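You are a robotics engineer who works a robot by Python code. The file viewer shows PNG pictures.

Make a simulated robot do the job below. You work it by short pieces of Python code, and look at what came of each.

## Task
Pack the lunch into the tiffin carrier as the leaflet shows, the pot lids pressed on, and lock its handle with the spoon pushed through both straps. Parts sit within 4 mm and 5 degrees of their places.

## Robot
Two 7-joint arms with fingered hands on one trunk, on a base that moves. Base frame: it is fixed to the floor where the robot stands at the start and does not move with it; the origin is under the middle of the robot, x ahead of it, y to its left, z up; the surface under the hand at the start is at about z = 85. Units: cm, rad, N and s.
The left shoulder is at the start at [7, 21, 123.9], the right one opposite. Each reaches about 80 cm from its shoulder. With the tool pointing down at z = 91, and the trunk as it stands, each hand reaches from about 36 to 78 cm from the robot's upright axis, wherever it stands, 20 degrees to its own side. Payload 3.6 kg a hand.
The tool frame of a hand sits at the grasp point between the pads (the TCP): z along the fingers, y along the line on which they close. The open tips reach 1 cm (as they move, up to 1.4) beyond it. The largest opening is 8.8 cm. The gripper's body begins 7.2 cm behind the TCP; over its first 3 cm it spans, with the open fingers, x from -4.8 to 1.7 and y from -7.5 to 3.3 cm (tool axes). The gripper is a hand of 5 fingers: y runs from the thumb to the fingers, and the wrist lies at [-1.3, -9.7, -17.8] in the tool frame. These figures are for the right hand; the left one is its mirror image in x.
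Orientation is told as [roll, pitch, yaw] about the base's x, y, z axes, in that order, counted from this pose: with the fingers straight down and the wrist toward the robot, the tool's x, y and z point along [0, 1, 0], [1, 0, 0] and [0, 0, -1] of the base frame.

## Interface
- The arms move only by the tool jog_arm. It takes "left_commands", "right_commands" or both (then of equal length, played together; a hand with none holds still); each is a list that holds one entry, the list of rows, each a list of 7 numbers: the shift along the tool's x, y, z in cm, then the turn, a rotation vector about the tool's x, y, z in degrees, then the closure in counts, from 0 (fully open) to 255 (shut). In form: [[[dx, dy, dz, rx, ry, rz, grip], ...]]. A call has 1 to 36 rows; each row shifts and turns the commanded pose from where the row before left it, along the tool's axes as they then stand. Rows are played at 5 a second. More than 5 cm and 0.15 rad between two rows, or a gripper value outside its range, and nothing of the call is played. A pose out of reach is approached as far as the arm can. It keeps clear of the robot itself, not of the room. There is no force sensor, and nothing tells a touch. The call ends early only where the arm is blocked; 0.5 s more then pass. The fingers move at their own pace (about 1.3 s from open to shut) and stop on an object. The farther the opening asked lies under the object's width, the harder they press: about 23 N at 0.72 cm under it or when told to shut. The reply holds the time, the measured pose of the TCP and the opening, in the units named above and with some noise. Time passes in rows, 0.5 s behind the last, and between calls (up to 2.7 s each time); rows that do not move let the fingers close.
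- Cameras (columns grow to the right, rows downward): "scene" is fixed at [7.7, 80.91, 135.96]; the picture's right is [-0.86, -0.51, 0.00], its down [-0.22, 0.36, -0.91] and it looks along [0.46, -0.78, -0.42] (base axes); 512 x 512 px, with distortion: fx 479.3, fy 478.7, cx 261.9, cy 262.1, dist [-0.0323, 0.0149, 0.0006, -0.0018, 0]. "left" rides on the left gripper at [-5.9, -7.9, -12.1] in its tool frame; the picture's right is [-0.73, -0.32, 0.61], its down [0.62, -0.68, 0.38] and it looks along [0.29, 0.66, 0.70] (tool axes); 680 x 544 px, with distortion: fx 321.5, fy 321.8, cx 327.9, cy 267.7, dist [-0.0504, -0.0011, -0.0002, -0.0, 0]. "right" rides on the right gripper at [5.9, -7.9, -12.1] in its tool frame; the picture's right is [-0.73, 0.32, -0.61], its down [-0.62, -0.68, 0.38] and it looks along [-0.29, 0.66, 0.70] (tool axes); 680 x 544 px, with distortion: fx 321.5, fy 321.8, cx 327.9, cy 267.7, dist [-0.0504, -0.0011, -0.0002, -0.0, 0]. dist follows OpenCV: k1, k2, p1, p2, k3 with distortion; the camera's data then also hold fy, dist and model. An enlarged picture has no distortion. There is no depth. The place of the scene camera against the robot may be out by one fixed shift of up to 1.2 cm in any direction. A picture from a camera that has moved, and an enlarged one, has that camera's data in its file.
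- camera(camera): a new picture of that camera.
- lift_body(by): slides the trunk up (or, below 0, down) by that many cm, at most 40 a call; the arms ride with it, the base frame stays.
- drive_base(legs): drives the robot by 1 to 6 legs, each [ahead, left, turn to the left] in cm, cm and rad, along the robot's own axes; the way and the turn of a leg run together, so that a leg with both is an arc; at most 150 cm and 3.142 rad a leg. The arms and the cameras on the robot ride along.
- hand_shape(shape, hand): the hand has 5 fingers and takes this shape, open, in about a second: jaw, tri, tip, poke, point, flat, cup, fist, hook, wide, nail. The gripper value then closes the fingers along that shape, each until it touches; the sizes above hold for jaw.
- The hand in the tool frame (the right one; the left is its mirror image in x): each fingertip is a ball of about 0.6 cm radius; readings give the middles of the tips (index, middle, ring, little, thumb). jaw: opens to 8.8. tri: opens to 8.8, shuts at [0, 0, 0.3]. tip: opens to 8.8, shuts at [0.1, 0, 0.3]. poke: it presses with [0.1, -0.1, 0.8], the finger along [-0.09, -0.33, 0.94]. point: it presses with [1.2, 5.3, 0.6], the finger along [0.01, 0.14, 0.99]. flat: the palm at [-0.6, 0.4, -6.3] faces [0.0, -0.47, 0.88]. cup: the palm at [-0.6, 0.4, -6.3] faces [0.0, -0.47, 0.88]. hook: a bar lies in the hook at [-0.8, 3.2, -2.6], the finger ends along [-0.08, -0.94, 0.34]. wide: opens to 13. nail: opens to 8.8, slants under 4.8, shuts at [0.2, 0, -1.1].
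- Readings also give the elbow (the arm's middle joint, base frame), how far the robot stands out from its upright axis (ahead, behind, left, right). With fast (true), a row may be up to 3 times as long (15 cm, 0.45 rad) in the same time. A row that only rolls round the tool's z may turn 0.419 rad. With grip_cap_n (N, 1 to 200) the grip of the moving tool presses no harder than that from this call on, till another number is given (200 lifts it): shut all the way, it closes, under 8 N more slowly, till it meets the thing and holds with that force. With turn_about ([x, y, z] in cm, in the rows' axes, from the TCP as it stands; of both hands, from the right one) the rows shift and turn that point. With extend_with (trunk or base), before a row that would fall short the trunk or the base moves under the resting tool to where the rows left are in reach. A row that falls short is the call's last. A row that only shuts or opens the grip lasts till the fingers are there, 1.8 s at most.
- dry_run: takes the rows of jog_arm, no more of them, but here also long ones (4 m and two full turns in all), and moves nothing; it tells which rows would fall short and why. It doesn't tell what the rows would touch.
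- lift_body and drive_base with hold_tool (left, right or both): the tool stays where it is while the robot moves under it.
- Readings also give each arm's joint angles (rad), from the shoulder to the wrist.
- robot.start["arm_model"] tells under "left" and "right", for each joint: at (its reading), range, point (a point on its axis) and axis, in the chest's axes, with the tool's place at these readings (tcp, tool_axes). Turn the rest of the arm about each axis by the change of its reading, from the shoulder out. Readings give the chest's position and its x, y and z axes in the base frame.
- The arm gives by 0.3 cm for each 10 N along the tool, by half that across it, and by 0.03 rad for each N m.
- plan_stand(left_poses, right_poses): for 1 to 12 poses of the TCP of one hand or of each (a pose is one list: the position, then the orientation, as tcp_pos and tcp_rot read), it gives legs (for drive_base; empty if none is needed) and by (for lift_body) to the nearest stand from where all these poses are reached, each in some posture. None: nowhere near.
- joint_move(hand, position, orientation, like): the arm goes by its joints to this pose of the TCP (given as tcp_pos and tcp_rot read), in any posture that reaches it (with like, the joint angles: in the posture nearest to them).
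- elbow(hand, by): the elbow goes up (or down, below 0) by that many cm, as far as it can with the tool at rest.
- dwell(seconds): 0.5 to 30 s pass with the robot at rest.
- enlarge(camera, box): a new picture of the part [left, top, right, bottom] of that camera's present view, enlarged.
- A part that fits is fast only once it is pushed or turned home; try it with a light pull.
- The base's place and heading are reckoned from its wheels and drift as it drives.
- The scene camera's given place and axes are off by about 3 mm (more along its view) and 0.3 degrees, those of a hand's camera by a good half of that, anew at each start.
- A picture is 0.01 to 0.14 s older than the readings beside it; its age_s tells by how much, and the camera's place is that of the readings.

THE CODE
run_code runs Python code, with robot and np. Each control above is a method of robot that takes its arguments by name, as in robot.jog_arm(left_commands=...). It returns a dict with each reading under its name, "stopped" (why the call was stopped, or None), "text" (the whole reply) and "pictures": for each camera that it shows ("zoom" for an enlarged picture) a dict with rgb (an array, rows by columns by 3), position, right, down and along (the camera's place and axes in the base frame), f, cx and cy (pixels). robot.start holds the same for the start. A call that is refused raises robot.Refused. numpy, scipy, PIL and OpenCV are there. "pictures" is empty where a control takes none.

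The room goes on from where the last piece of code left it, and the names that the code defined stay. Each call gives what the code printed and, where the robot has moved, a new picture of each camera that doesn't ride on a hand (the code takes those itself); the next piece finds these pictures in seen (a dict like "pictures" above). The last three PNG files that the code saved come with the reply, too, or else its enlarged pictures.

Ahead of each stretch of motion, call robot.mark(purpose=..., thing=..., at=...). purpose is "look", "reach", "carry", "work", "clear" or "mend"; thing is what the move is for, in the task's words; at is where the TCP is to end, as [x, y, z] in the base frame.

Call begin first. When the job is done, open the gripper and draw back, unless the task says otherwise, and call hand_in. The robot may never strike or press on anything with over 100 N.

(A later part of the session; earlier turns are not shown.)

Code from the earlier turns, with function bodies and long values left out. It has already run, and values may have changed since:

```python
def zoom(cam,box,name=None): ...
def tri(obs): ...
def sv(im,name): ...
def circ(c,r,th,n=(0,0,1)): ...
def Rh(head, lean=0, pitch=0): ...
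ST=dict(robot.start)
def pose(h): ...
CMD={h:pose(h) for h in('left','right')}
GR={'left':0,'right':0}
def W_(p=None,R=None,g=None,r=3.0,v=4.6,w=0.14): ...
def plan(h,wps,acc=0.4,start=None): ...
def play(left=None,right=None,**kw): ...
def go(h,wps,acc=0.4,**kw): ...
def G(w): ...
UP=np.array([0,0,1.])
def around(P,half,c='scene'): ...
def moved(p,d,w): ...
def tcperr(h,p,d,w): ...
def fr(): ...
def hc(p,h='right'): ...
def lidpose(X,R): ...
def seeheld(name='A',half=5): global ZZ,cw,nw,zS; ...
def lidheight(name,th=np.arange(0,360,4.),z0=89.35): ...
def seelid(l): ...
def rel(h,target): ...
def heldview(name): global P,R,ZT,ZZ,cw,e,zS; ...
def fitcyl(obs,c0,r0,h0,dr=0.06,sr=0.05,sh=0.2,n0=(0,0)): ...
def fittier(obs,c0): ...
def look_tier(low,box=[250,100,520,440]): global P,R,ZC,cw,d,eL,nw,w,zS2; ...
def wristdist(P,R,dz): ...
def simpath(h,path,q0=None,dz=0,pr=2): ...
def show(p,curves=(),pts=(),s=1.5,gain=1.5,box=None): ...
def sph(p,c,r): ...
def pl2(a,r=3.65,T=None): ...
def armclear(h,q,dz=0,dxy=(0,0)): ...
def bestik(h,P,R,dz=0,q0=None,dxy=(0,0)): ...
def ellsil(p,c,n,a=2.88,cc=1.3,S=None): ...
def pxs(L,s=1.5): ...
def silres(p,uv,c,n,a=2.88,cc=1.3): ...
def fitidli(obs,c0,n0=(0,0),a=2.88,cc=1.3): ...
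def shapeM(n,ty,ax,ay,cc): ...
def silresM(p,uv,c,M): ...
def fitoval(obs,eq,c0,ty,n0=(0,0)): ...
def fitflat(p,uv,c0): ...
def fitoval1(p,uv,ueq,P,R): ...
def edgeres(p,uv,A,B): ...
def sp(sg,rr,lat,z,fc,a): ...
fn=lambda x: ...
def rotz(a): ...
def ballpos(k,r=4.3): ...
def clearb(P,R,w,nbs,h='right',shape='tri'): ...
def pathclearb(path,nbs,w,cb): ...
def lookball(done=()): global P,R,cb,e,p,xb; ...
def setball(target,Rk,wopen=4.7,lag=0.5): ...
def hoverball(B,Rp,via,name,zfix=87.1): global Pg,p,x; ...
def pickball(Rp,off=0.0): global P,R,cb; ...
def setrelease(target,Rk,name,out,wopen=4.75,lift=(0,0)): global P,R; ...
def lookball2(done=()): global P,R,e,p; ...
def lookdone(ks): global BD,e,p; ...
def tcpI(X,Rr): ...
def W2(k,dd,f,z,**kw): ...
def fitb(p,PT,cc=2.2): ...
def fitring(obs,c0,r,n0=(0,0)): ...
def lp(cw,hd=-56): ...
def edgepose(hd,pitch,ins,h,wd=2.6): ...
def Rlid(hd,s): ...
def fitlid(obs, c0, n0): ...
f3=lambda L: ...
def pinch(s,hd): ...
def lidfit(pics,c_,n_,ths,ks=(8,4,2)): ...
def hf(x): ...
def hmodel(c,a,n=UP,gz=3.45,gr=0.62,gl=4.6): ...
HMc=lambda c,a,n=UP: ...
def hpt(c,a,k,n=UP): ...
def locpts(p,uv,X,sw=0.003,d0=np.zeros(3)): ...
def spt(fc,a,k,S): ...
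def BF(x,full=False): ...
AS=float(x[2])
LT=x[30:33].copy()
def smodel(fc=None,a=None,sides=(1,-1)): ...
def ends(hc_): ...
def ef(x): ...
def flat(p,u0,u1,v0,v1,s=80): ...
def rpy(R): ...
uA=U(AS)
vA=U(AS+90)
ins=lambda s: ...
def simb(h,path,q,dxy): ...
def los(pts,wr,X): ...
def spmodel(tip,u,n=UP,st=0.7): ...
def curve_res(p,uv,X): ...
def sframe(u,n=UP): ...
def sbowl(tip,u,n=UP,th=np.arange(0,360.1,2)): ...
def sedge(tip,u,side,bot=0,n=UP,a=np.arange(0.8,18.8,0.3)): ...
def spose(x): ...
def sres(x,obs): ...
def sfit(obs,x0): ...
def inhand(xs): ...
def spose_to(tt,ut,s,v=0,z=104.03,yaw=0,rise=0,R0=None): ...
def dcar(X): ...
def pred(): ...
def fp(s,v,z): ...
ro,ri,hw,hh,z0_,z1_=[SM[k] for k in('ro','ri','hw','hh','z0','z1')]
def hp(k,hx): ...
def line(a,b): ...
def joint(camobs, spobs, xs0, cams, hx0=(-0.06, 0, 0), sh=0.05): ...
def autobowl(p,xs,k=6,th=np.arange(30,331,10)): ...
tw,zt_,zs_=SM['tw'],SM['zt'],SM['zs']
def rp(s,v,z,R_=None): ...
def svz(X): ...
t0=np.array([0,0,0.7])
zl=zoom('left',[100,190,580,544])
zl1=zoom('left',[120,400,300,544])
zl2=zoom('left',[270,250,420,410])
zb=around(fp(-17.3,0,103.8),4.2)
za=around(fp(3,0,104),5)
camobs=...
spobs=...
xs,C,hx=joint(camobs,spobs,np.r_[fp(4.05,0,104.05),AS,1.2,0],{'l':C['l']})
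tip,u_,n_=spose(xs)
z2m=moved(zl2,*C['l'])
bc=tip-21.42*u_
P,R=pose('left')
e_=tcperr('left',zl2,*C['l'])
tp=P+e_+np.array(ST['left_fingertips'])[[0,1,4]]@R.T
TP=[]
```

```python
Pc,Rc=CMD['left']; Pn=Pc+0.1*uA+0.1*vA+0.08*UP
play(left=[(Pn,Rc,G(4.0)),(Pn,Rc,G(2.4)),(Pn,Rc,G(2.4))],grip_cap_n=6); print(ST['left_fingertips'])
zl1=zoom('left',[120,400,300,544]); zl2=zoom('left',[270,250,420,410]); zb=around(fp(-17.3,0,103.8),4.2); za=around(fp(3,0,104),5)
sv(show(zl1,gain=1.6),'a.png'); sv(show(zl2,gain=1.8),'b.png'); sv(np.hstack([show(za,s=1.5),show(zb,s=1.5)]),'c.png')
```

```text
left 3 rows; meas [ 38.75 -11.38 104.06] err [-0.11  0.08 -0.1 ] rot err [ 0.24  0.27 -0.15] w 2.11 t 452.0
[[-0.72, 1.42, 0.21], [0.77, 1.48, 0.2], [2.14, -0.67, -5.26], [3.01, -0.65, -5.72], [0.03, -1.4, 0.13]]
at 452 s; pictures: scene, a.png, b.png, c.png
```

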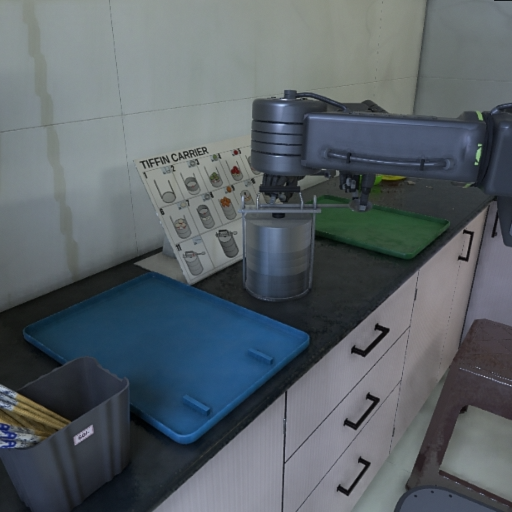

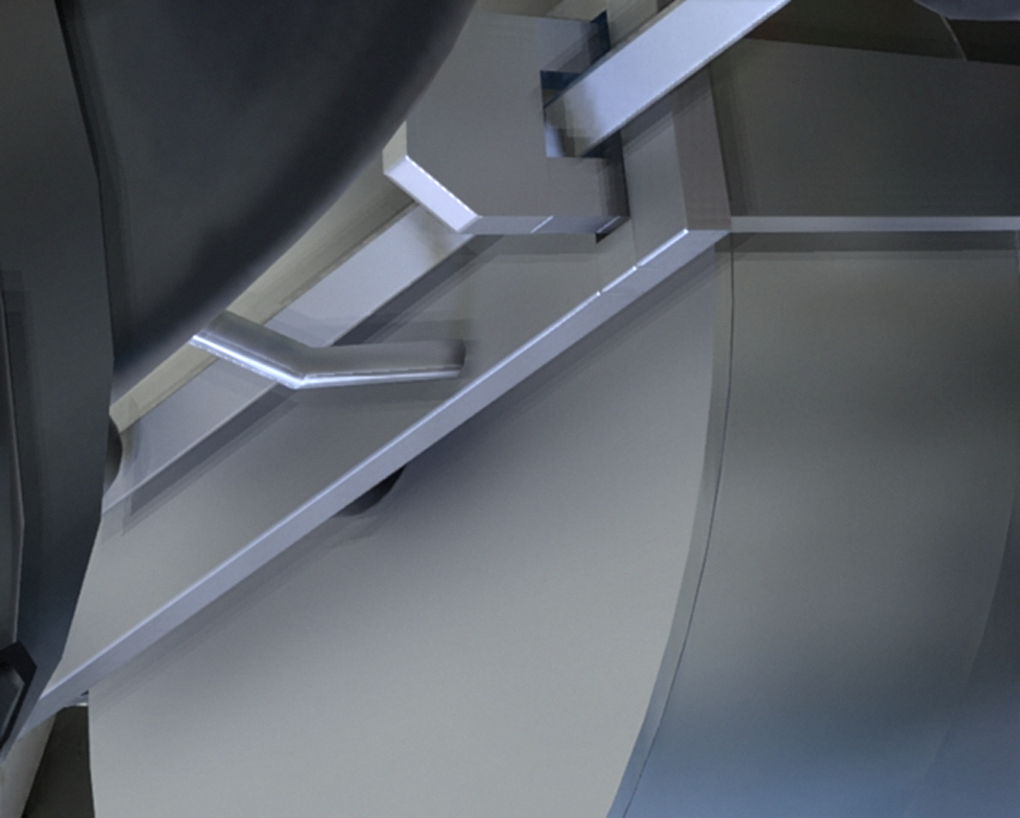

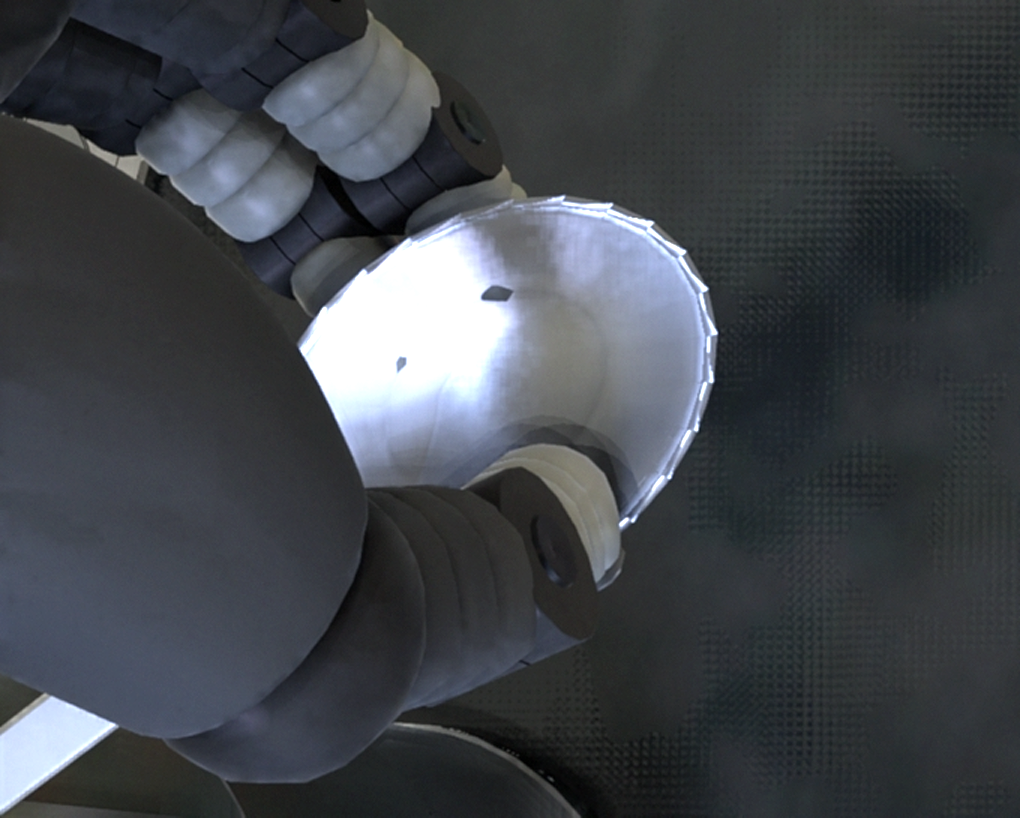

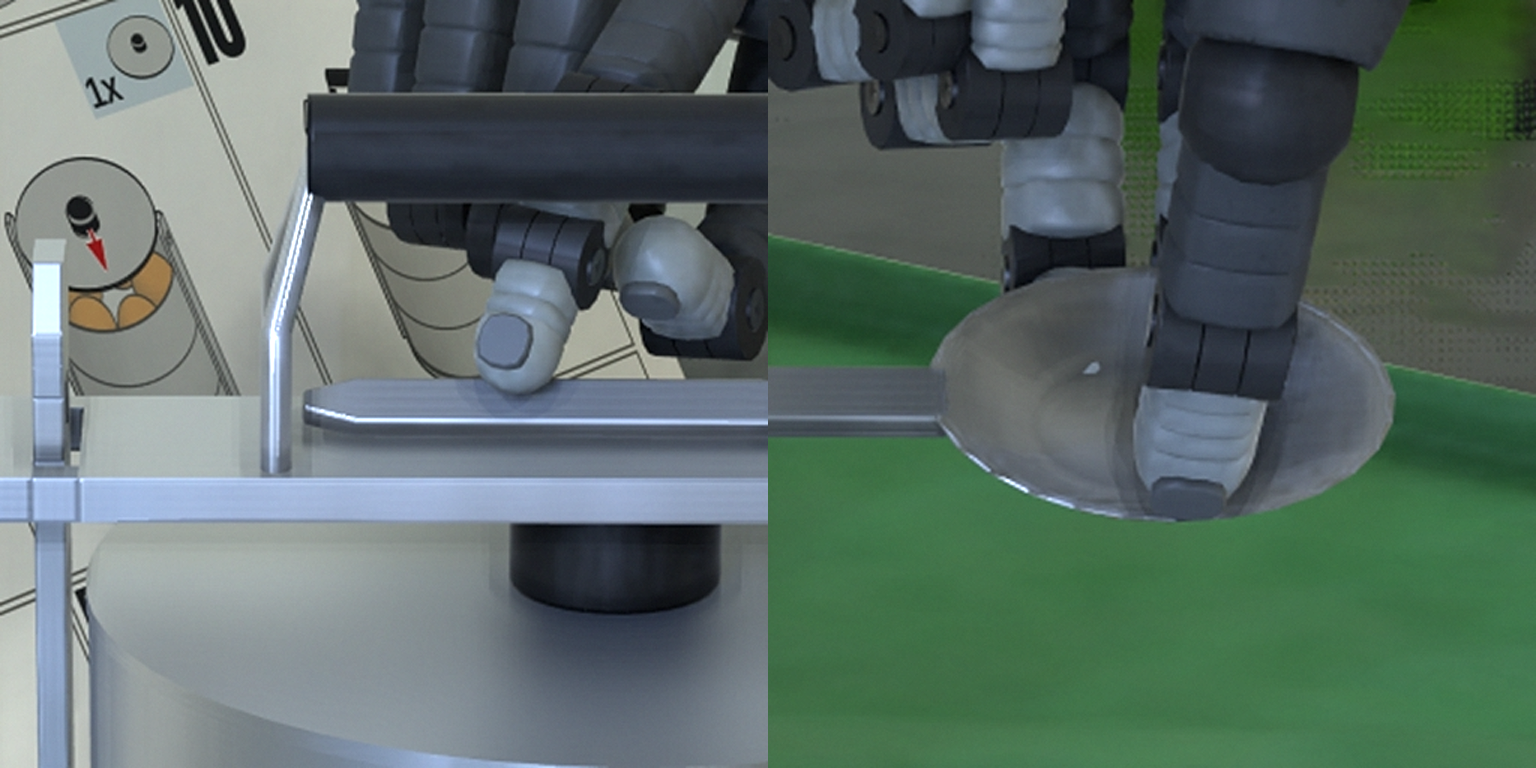

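```python
camobs=[('l',zl1,'pt',pxs([(540,71),(547,157),(555,215),(530,233),(479,217),(455,233),(407,154),(385,173)]),[fp(-ro,-hh,z1_),fp(-ro,hh,z1_),fp(-ro,hw,z1_),fp(-ri,hw,z1_),fp(-ro,hw,zs_),fp(-ri,hw,zs_),fp(-ro,tw,zt_),fp(-ri,tw,zt_)]),
('l',zl1,'h',pxs([(688,229),(731,231),(637,265),(598,293),(630,218),(596,242),(607,9)]),[('L',-1,'W',1),('L',-1,'W',1,1),('So',-1,'W',1),('Si',-1,'W',1),('So',-1,'Sw',1),('Si',-1,'Sw',1),('So',-1,'Sw',-1)]),
('l',zl1,'c',pxs([(735,216),(1015,217)]),line(fp(-ro,hw,85),fp(-ro,hw,105))),('l',zl1,'c',pxs([(60,679),(300,506)]),line(fp(-8,1.73,103.41),fp(8,1.73,103.41)))]
o_=np.array([768,0])
spobs=[('s',za,'pt',pxs([(305,406),(308,388),(358,421),(356,380)]),[(0,.13,0),(0,-.13,0),(-.72,.35,0),(-.72,-.35,0)]),('s',za,'e',pxs([(765,380)]),-1,0),('s',za,'e',pxs([(765,421)]),1,0),
('s',zb,'bowl',pxs(np.array([(933,360),(965,315),(1020,281),(1100,268),(1310,305),(1370,350),(1394,405),(1370,460),(1290,503),(1200,520),(1100,512),(1020,485),(960,445)])-o_)),('s',zb,'e',pxs([(5,366)]),-1,0),('s',zb,'e',pxs([(5,416)]),1,0),
('l',zl1,'e',pxs([(590,149),(788,0),(340,340),(460,248),(150,478)]),1,0),('l',zl1,'e',pxs([(560,94),(680,0),(300,298),(400,217)]),-1,0),
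('l',zl2,'bowl',pxs([(300,345),(360,272),(430,228),(510,200),(565,195),(650,220),(700,270),(718,335),(705,420),(668,482),(628,528)]))]
xs,C,hx=joint(camobs,spobs,np.r_[fp(4.05,0,104.0),AS,0.5,-35],{'l':C['l']})
tip,u_,n_=spose(xs); z2m=moved(zl2,*C['l']); bc=tip-21.42*u_; print('bowl centre',svz(bc),'tip mid',svz(tip-0.185*n_),'at hole',svz(tip-0.185*n_-11.65*u_))
P,R=pose('left'); e_=tcperr('left',zl2,*C['l']); tp=P+e_+np.array(ST['left_fingertips'])[[0,1,4]]@R.T-0.06*UP; v_=np.cross(n_,u_); print([np.array([(t-bc)@u_,(t-bc)@v_,(t-bc)@n_]) for t in tp])
sv(show(z2m,spmodel(tip,u_,n_)[1:],gain=1.2),'a.png'); sv(np.hstack([show(za,spmodel(tip,u_,n_),s=1.5),show(zb,spmodel(tip,u_,n_),s=1.5)]),'b.png')
zr=hc(zoom('right',[0,0,400,320])); sv(show(zr,gain=1.6),'c.png')
```

```text
tip s 4.20 v 0.08 ztop 103.94 | yaw -0.18 rise 0.07 roll -35.5 | sd [0.03 0.04 0.04 0.16 0.14 1.4 ] handle [-0.07 -0.01  0.01] rms 0.68 max 2.2
l [-0.32 -0.09 -0.1 ] [-0.14 -0.23  0.25]
bowl centre [-17.22   0.15 103.91] tip mid [  4.2   -0.03 103.79] at hole [ -7.45   0.01 103.77]
[array([-0.87, -1.05, -0.97]), array([ 0.62, -1.1 , -1.  ]), array([-0.13,  1.19,  0.74])]
at 452 s; pictures: a.png, b.png, c.png
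```

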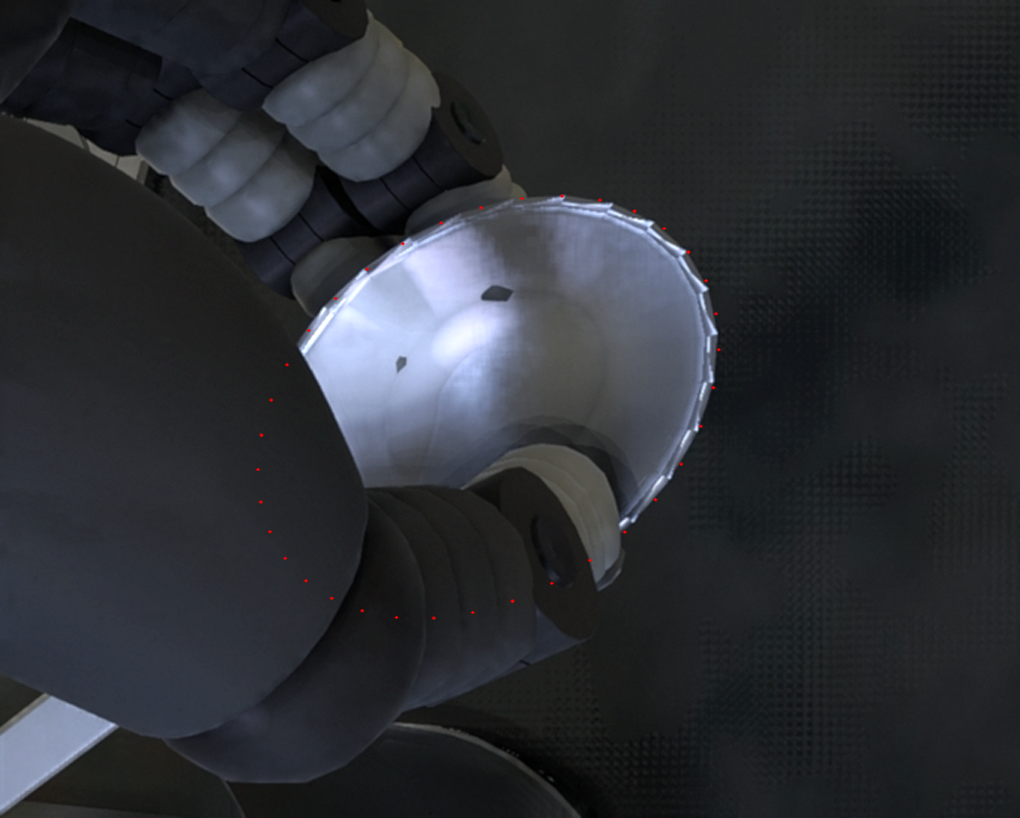

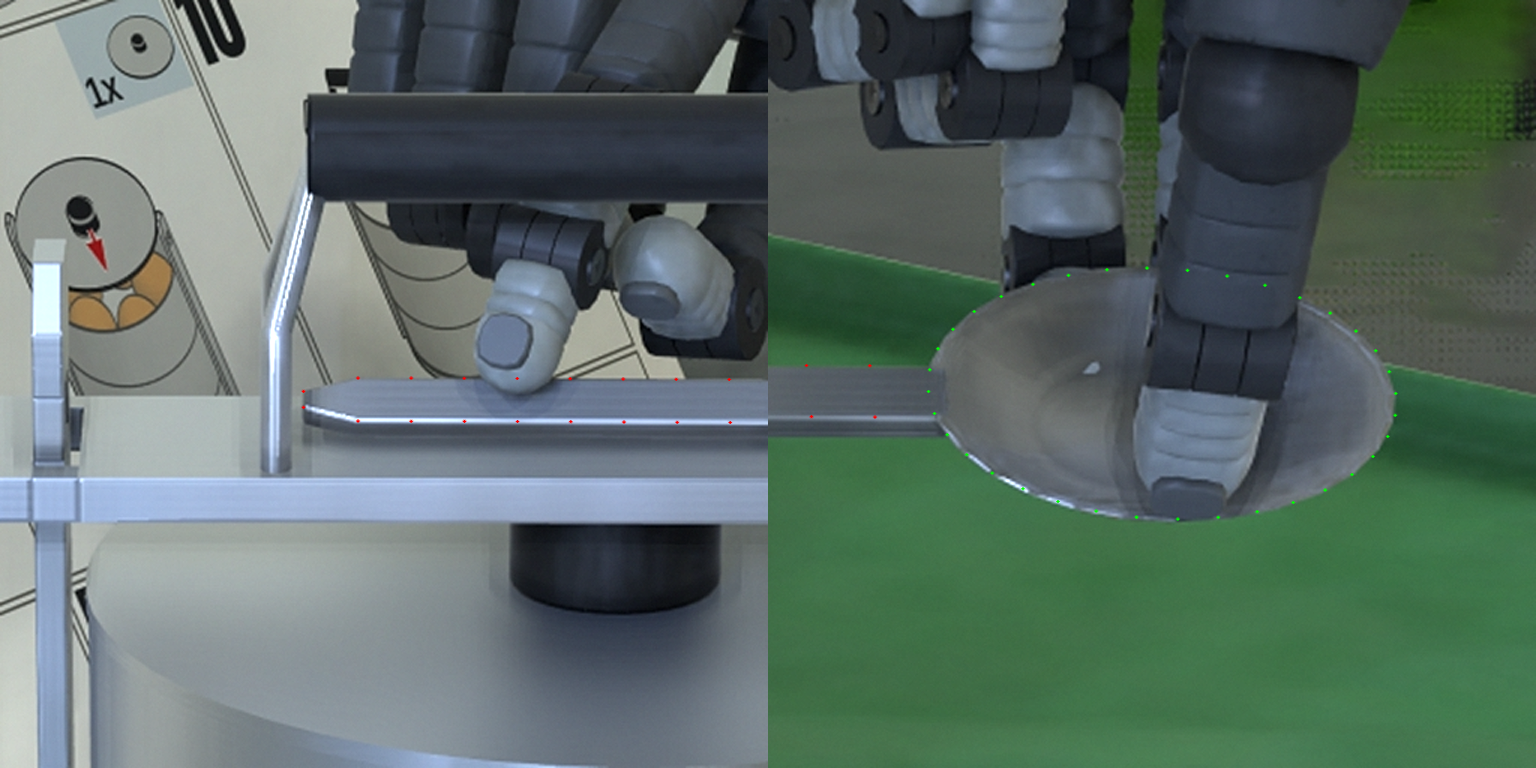

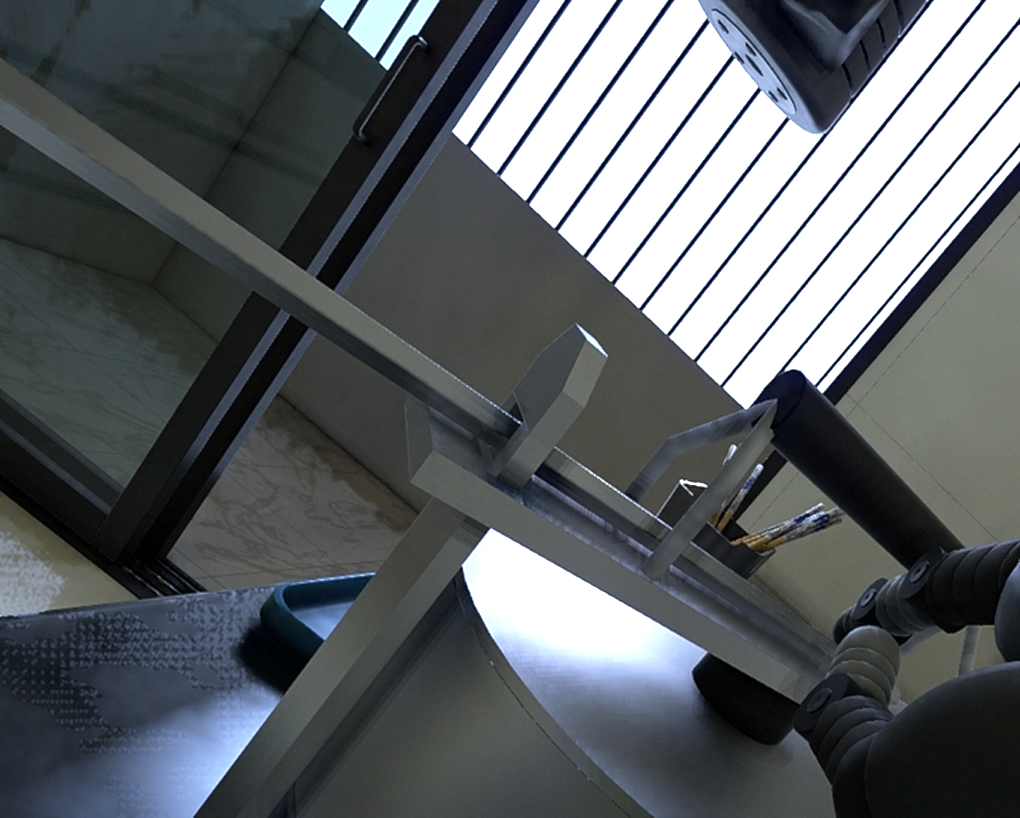

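```python
Pc,Rc=CMD['left']; Pr,Rr_=CMD['right']
robot.mark(purpose='work',thing='spoon through the straps',at=[float(x) for x in Pc+5.2*uA])
pl_=[(Pc,Rc,GR['left'])]+plan('left',[W_(Pc+2.6*uA+0.03*UP,Rc,v=0.7)],0.2)
play(left=pl_,right=[(Pr+0.4*UP-0.1*vA,Rr_,GR['right'])]); print(ST['left_fingertips'])
zl1=zoom('left',[120,360,330,528]); zl2=zoom('left',[270,250,420,410]); zb=around(fp(-14.7,0,103.8),4.2); za=around(fp(4,0,104),5)
sv(show(zl1,gain=1.6),'a.png'); sv(show(zl2,gain=1.2),'b.png'); sv(np.hstack([show(za,[smodel()],s=1.5),show(zb,s=1.5)]),'c.png')
```

```text
left 6 rows; meas [ 41.07 -10.18 104.17] err [-0.02 -0.06 -0.02] rot err [ 0.24  0.27 -0.15] w 2.27 t 453.7
right 6 rows; meas [ 56.02  -6.37 102.04] err [-0.26  0.17  0.04] rot err [0.28 0.34 0.25] w 0.0 t 453.7
[[-0.71, 1.86, 0.36], [0.75, 1.84, 0.3], [2.19, -0.5, -4.66], [3.1, -0.66, -5.25], [0.03, -1.92, 0.28]]
at 454 s; pictures: scene, a.png, b.png, c.png
```

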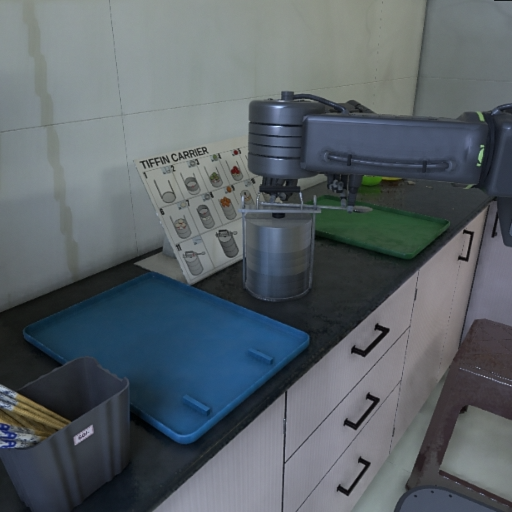

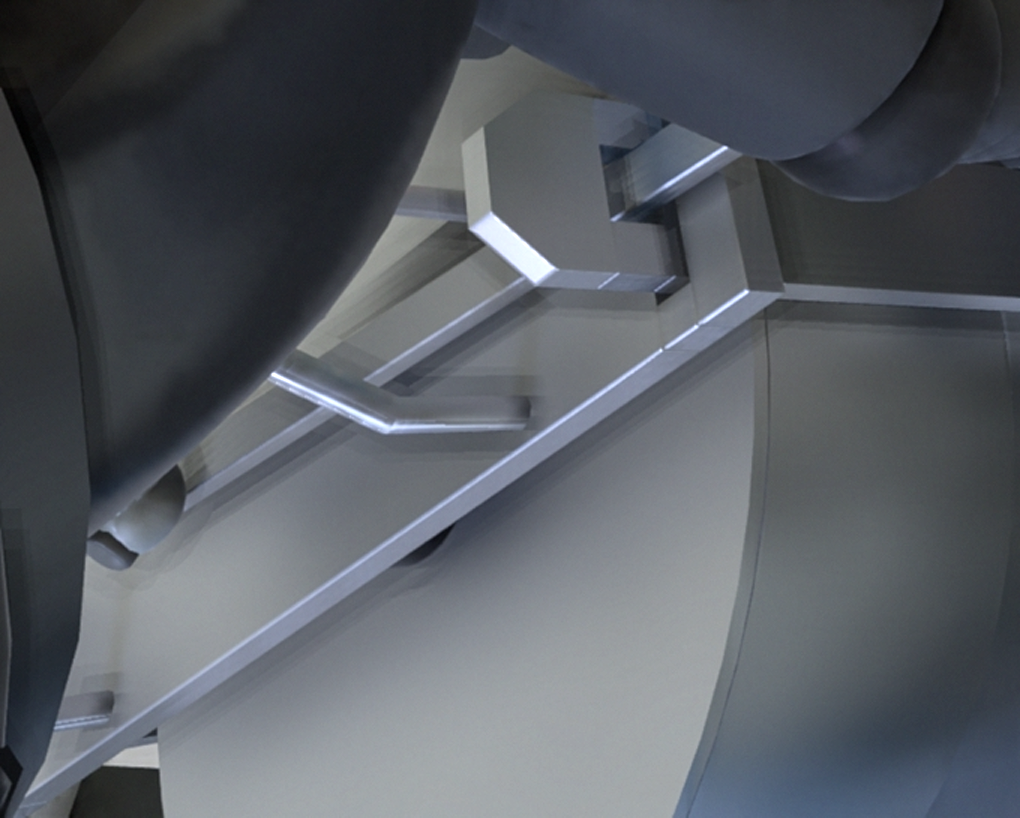

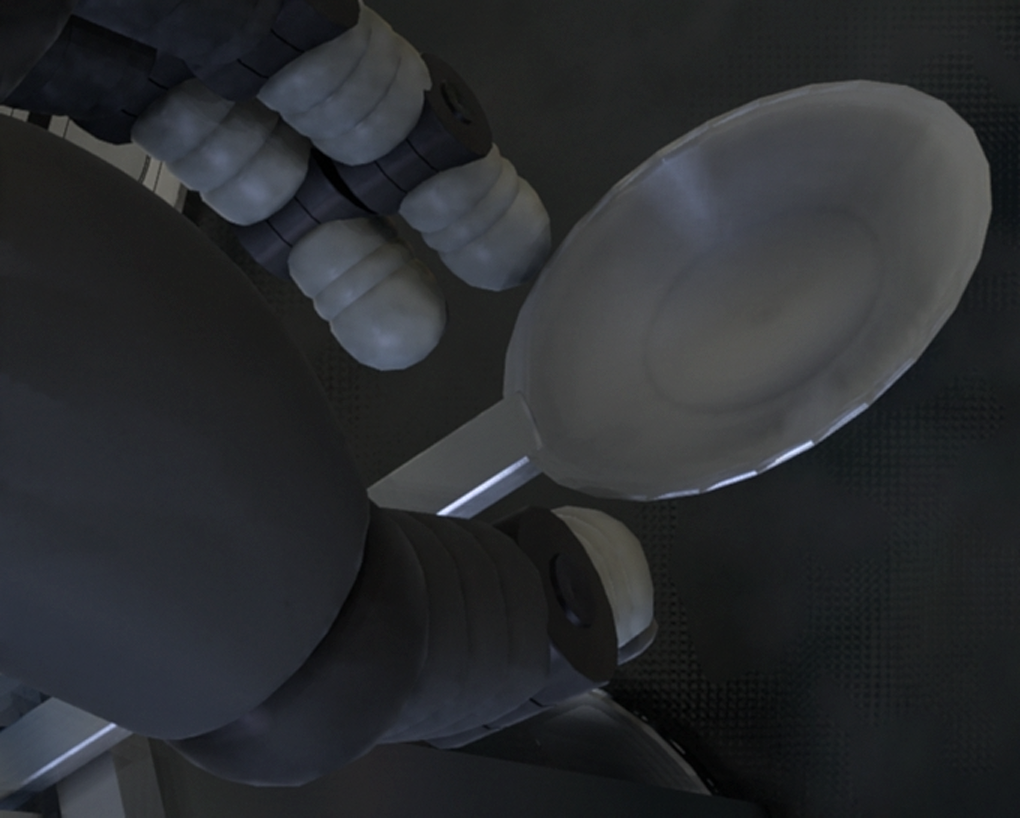

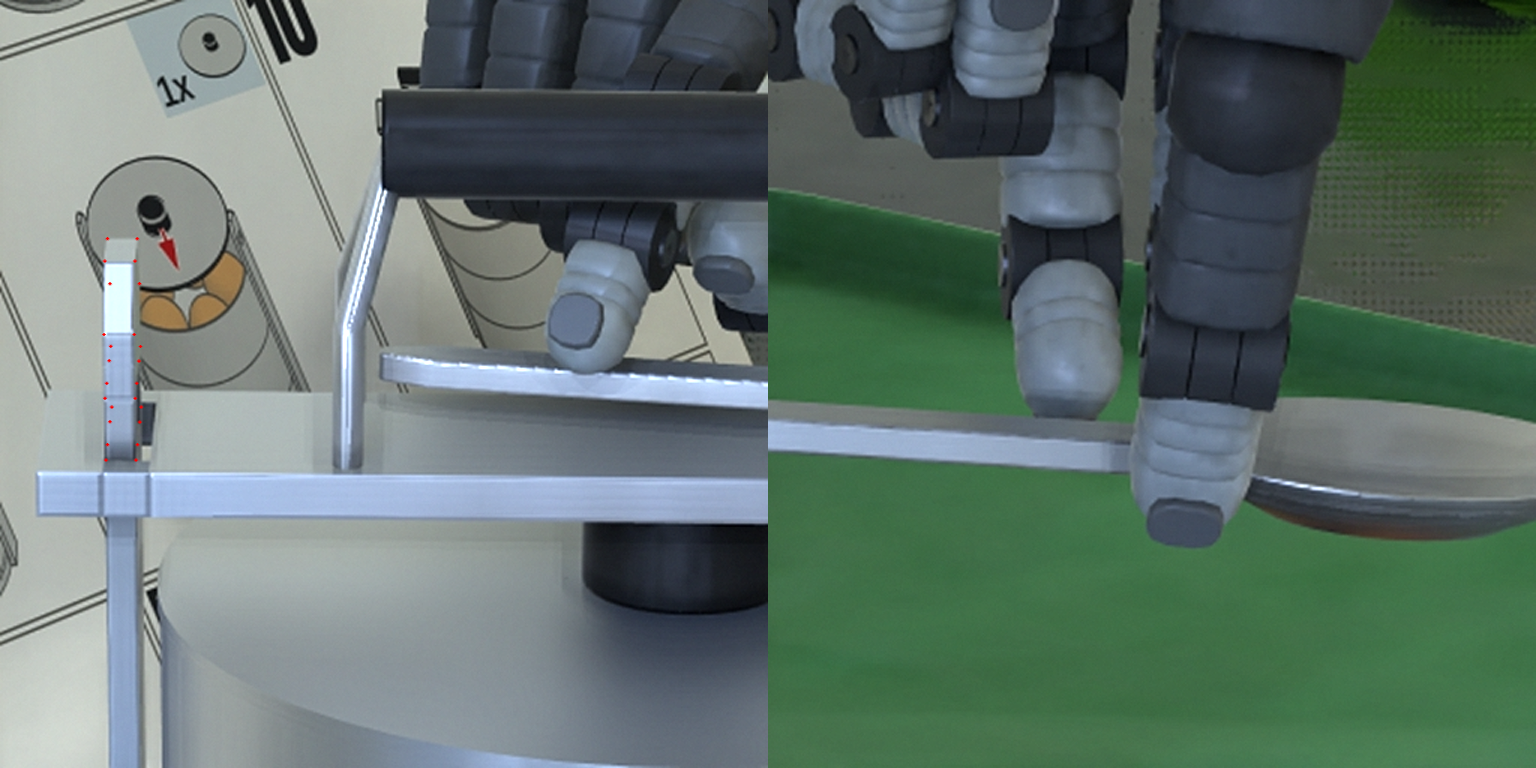

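```python
camobs=[('l',zl1,'pt',pxs([(599,145),(611,222),(618,273),(597,289),(557,270),(535,286),(491,211),(470,229),(483,128)]),[fp(-ro,-hh,z1_),fp(-ro,hh,z1_),fp(-ro,hw,z1_),fp(-ri,hw,z1_),fp(-ro,hw,zs_),fp(-ri,hw,zs_),fp(-ro,tw,zt_),fp(-ri,tw,zt_),fp(-ro,-tw,zt_)]),
('l',zl1,'h',pxs([(748,290),(785,293),(698,324),(663,349)]),[('L',-1,'W',1),('L',-1,'W',1,1),('So',-1,'W',1),('Si',-1,'W',1)]),
('l',zl1,'c',pxs([(790,283),(1015,296)]),line(fp(-ro,hw,85),fp(-ro,hw,105))),('l',zl1,'c',pxs([(760,400),(752,520),(725,660),(690,770)])-[2.5,0],circ(LT,7.06,np.arange(0,361,2.)))][:3]
spobs=[('s',za,'pt',pxs([(380,353),(380,380)]),[(0,.13,0),(0,.13,-.37)]),('s',za,'e',pxs([(480,348),(765,364)]),-1,0),('s',za,'e',pxs([(480,364),(765,381)]),1,0),('s',za,'e',pxs([(480,391),(765,408)]),1,1),
('s',zb,'bowl',pxs(np.array([(1290,398),(1350,397),(1430,403),(1520,418),(1530,498),(1450,498),(1350,491),(1260,477)])-o_)),('s',zb,'e',pxs([(5,400),(240,413)]),-1,0),('s',zb,'e',pxs([(5,420),(240,434)]),1,0),('s',zb,'e',pxs([(5,451),(240,465)]),1,1),
('l',zl1,'e',pxs([(640,205),(726,147),(380,370),(520,279),(200,488)]),1,0),('l',zl1,'e',pxs([(630,152),(668,125)]),-1,0),('l',zl2,'e',pxs([(440,513),(525,458)]),1,0),('l',zl2,'e',pxs([(370,488),(500,401)]),-1,0),
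('l',zl2,'bowl',pxs([(503,380),(520,310),(575,225),(660,152),(760,99),(860,80),(940,100),(985,160),(988,225),(950,320),(870,402),(760,472),(650,501),(570,487)]))]
xs,C,hx=joint(camobs,spobs,np.r_[fp(4.1,0,104.4),AS,3,0],{'l':C['l']},hx0=(-0.07,0,-0.06))
tip,u_,n_=spose(xs); z2m=moved(zl2,*C['l']); print('at neck',svz(tip-17.6*u_-0.185*n_),'at hole',svz(tip-0.185*n_-11.65*u_))
P,R=pose('left'); e_=tcperr('left',zl2,*C['l']); tp=P+e_+np.array(ST['left_fingertips'])[[0,1,4]]@R.T-0.06*UP; v_=np.cross(n_,u_); print([svz(t) for t in tp])
X,res=tri([(zb,pxs([(1067-768,367)])[0]),(z2m,pxs([(388,313)])[0])]); print('middle',svz(X),res)
X2,res=tri([(zb,pxs([(1190-768,478)])[0]),(z2m,pxs([(580,582)])[0])]); print('thumb',svz(X2),res)
print([np.array([(t-tip)@u_,(t-tip)@v_,(t-tip)@n_+0.185]) for t in list(tp)+[X,X2]])
sv(show(z2m,spmodel(tip,u_,n_)+[sph(z2m,t,0.58) for t in tp],gain=1.5),'a.png')
```

```text
tip s 4.13 v -0.60 ztop 104.38 | yaw -2.34 rise 2.90 roll -0.1 | sd [0.04 0.07 0.04 0.32 0.15 0.53] handle [-0.06  0.04 -0.05] rms 0.56 max 2.3
l [-0.38 -0.21 -0.09] [-0.01 -0.2   0.31]
at neck [-13.42   0.11 103.31] at hole [ -7.48  -0.13 103.61]
[array([-15.58,  -1.92, 103.68]), array([-14.12,  -1.9 , 103.74]), array([-14.83,   1.86, 103.78])]
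middle [-13.96  -1.79 103.56] [0. 0.]
thumb [-14.72   1.87 103.49] [0.01 0.01]
[array([-19.65,  -2.12,   0.47]), array([-18.19,  -2.04,   0.46]), array([-19.05,   1.69,   0.55]), array([-18.05,  -1.92,   0.27]), array([-18.97,   1.7 ,   0.25])]
at 454 s; pictures: a.png
```

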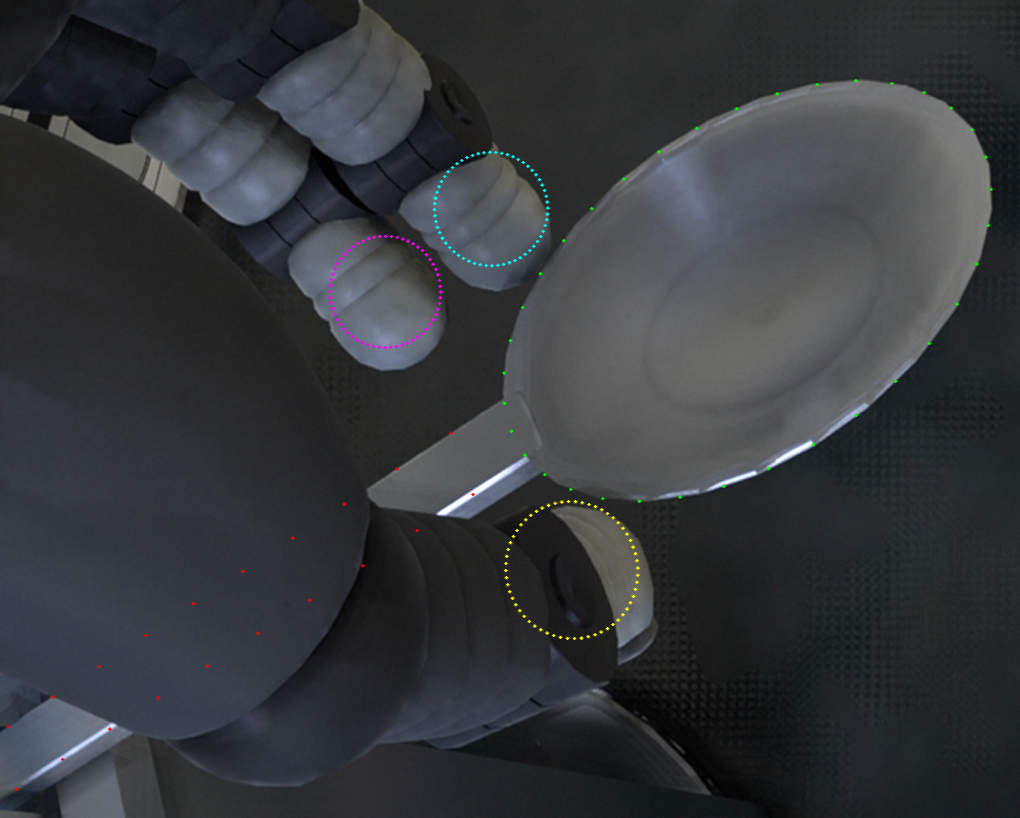

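```python
Pc,Rc=CMD['left']; c0=Pc+Rc@t0; Rn=Rh(AS-90,-3,0)
cur=np.array([-14.68,0.04,103.53]); want=np.array([-13.47,0.05,103.31]); dl_=want-cur
Pn=c0+dl_[0]*uA+dl_[1]*vA+dl_[2]*UP-Rn@t0
robot.mark(purpose='mend',thing='spoon (grip its neck)',at=[float(x) for x in Pn])
pl_=plan('left',[W_(Pn,Rn,G(1.9),v=0.6)],0.2)
play(left=pl_+[(Pn,Rn,G(1.9)),(Pn,Rn,255),(Pn,Rn,255)],grip_cap_n=12); print(ST['left_fingertips'])
zl1=zoom('left',[120,360,330,528]); zl2=zoom('left',[290,230,470,410]); zb=around(fp(-15.7,0,103.8),4.6); za=around(fp(4,0,104),5)
sv(show(zl1,gain=1.6),'a.png'); sv(show(zl2,gain=1.5),'b.png'); sv(np.hstack([show(za,[smodel()],s=1.5),show(zb,s=1.5)]),'c.png')
```

```text
left 6 rows; meas [ 42.15  -9.52 104.01] err [ 0.06 -0.01  0.04] rot err [ 0.15  0.31 -0.04] w 0.03 t 456.5
[[-0.88, 0.62, 0.4], [0.74, 0.72, 0.32], [2.12, -0.63, -5.14], [2.98, -0.69, -5.67], [-0.04, -0.81, 0.35]]
at 457 s; pictures: scene, a.png, b.png, c.png
```

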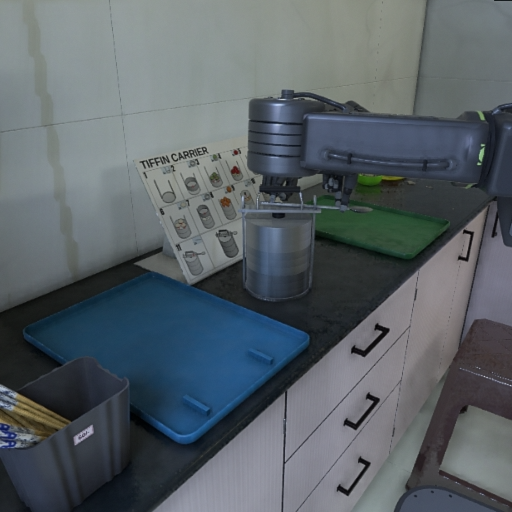

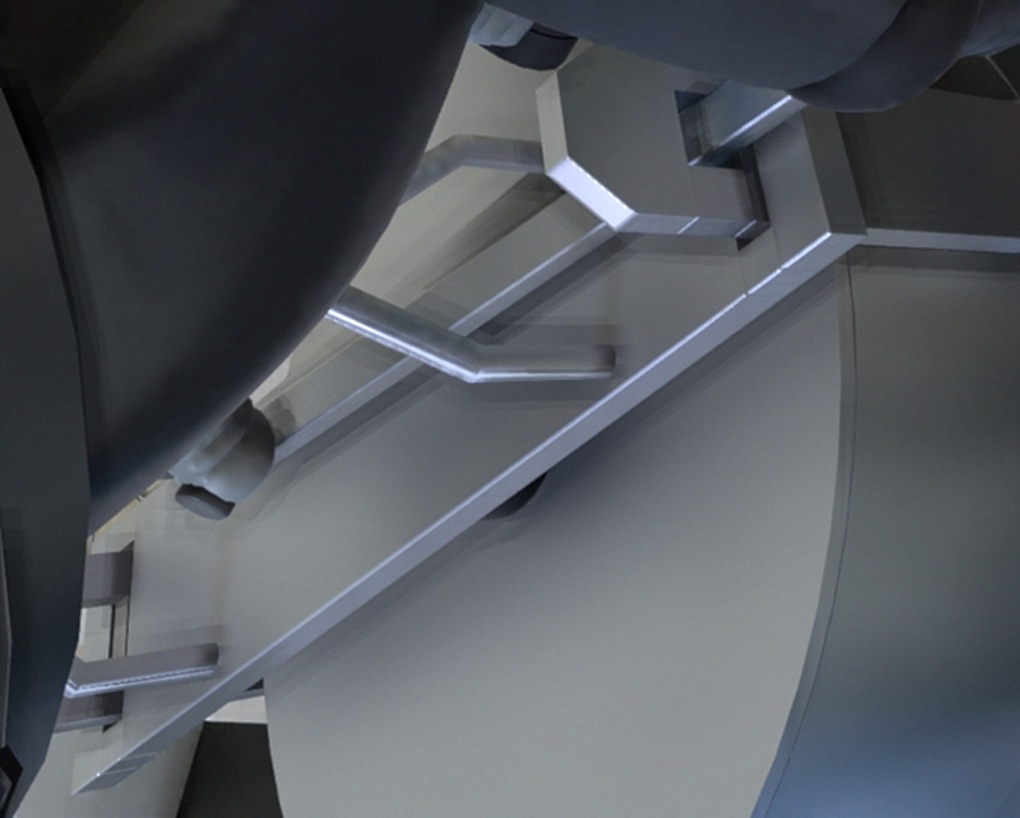

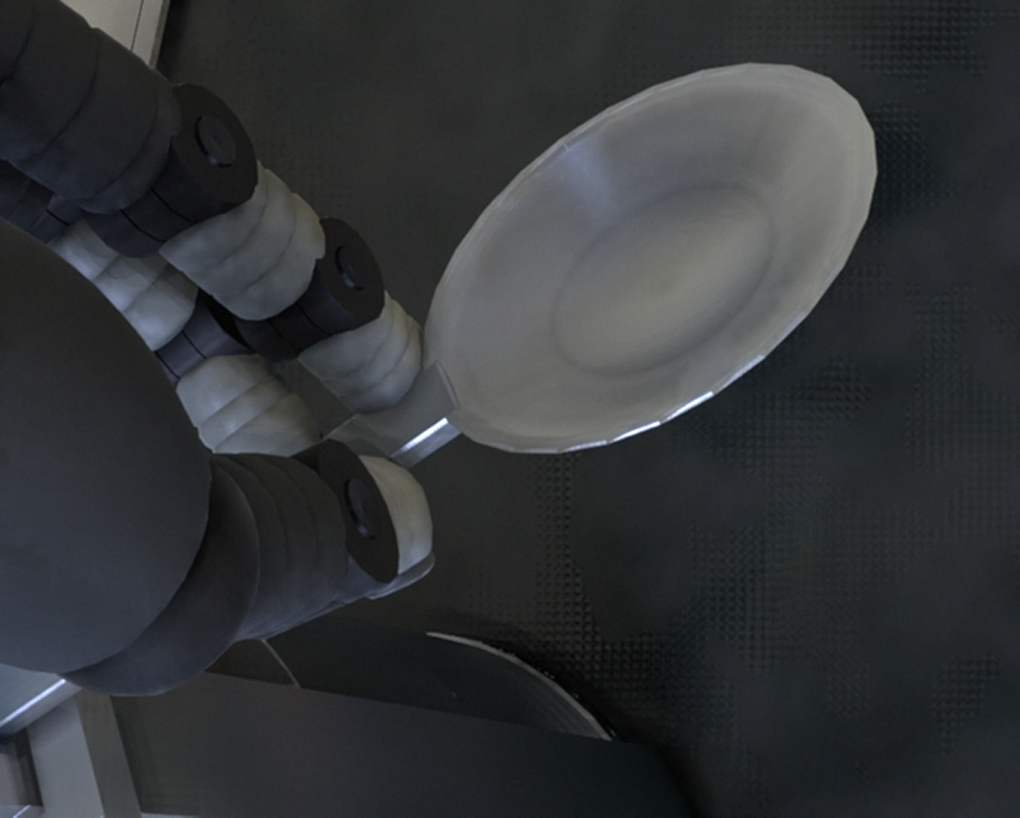

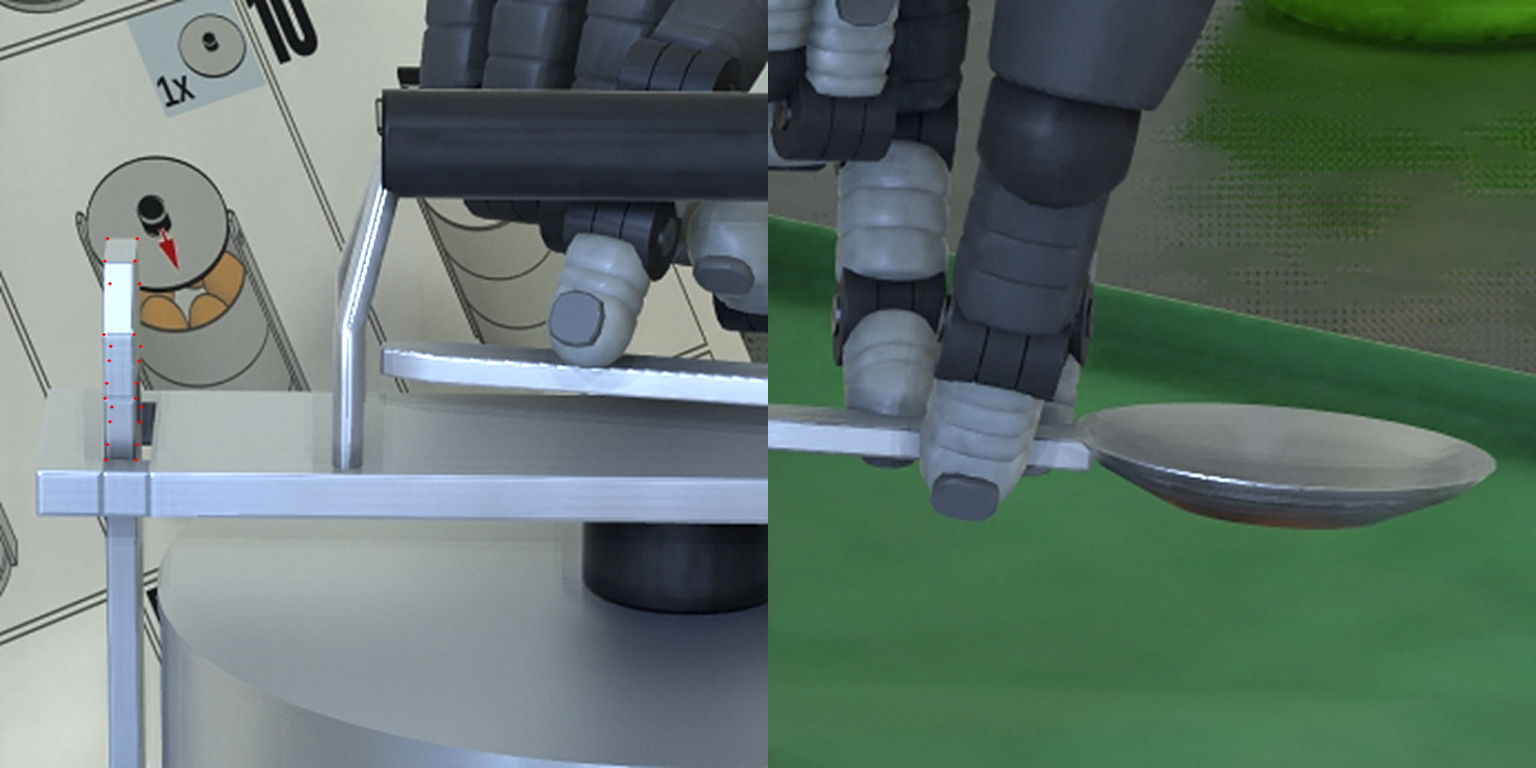

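```python
LK=[fp(-ro,-hh,z1_),fp(-ro,hh,z1_),fp(-ro,hw,z1_),fp(-ri,hw,z1_),fp(-ro,hw,zs_),fp(-ri,hw,zs_),fp(-ro,tw,zt_),fp(-ri,tw,zt_),fp(-ro,-tw,zt_)]
camobs=[('l',zl1,'pt',pxs([(674,90),(690,166),(700,217),(677,235),(637,214),(616,231),(568,156),(546,174),(556,73)]),LK),
('l',zl1,'h',pxs([(830,232),(867,235),(781,268),(746,293)]),[('L',-1,'W',1),('L',-1,'W',1,1),('So',-1,'W',1),('Si',-1,'W',1)]),
('l',zl1,'c',pxs([(870,227),(1015,238)]),line(fp(-ro,hw,85),fp(-ro,hw,105))),('l',zl1,'c',pxs([(842,330),(838,470),(818,620),(780,745)]),circ(LT,7.06,np.arange(0,361,2.)))]
spobs=[('s',za,'pt',pxs([(383,348),(383,375)]),[(0,.13,0),(0,.13,-.37)]),('s',za,'e',pxs([(480,344),(765,361)]),-1,0),('s',za,'e',pxs([(480,360),(765,378)]),1,0),('s',za,'e',pxs([(480,387),(765,405)]),1,1),
('s',zb,'bowl',pxs(np.array([(1078,422),(1120,409),(1220,403),(1330,411),(1430,431),(1480,450),(1496,466),(1460,484),(1350,492),(1250,487),(1160,470),(1110,452)])-o_)),('s',zb,'e',pxs([(5,403)]),-1,0),('s',zb,'e',pxs([(5,421),(140,429)]),1,0),('s',zb,'e',pxs([(5,450),(140,459)]),1,1),
('l',zl1,'e',pxs([(720,148),(790,96),(460,320),(600,226),(290,438)]),1,0),('l',zl2,'e',pxs([(395,456),(445,420),(10,718)]),1,0),
('l',zl2,'bowl',pxs([(424,340),(443,270),(500,192),(580,126),(670,80),(750,63),(815,72),(862,105),(877,165),(860,235),(805,317),(715,395),(610,443),(520,453),(470,437)]))]
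xs,C,hx=joint(camobs,spobs,xs,{'l':C['l']},hx0=(-0.07,0,-0.06))
tip,u_,n_=spose(xs); print('at neck',svz(tip-17.6*u_-0.185*n_),'at hole',svz(tip-0.185*n_-11.65*u_))
sv(show(moved(zl1,*C['l']),spmodel(tip,u_,n_)+[smodel()],gain=1.6),'a.png')
```

```text
tip s 4.13 v -0.74 ztop 104.41 | yaw -2.85 rise 3.08 roll 1.0 | sd [0.03 0.05 0.04 0.23 0.13 0.49] handle [-0.05  0.03 -0.05] rms 0.55 max 1.9
l [-0.37 -0.15 -0.21] [ 0.04 -0.26  0.28]
at neck [-13.41   0.14 103.28] at hole [ -7.48  -0.16 103.6 ]
at 457 s; pictures: a.png
```

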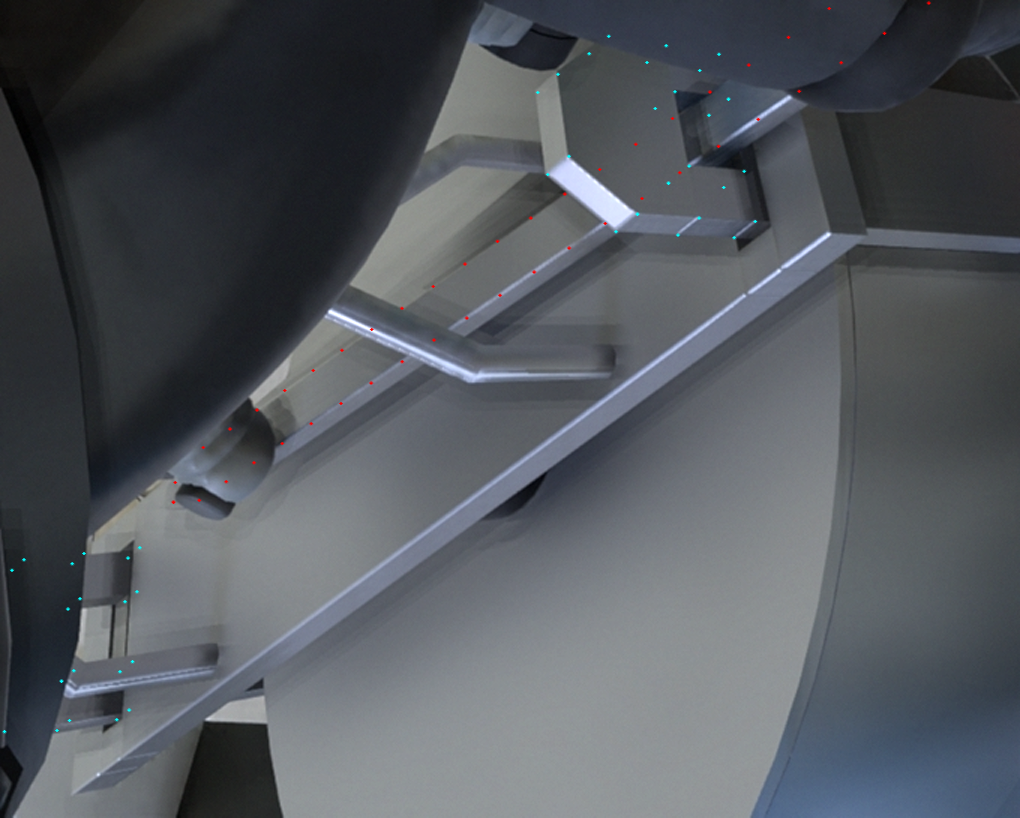

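```python
tt,ut=inhand(xs); R0=CMD['left'][1]
robot.mark(purpose='work',thing='spoon through the straps',at=[float(x) for x in spose_to(tt,ut,7.65,0,104.0,R0=R0)[0]])
go('left',[W_(*spose_to(tt,ut,4.35,0,103.98,R0=R0),v=0.4,w=0.025,r=0.2),W_(*spose_to(tt,ut,6.3,0,103.98,R0=R0),v=0.6)],acc=0.2); print(ST['left_fingertips'])
zl1=zoom('left',[120,360,330,528]); zl2=zoom('left',[290,230,470,410]); zb=around(fp(-13.3,0,103.8),4.8); za=around(fp(4,0,104),5)
sv(show(zl1,gain=1.6),'a.png'); sv(show(zl2,gain=1.5),'b.png'); sv(np.hstack([show(za,[smodel()],s=1.5),show(zb,s=1.5)]),'c.png')
```

```text
left 7 rows; meas [ 44.03  -8.53 104.39] err [ 0.03 -0.02 -0.09] rot err [0.09 0.32 0.04] w 0.02 t 458.3
[[-0.88, 0.62, 0.4], [0.74, 0.72, 0.32], [2.06, -0.53, -5.49], [3.0, -0.57, -5.82], [-0.04, -0.81, 0.35]]
at 458 s; pictures: scene, a.png, b.png, c.png
```

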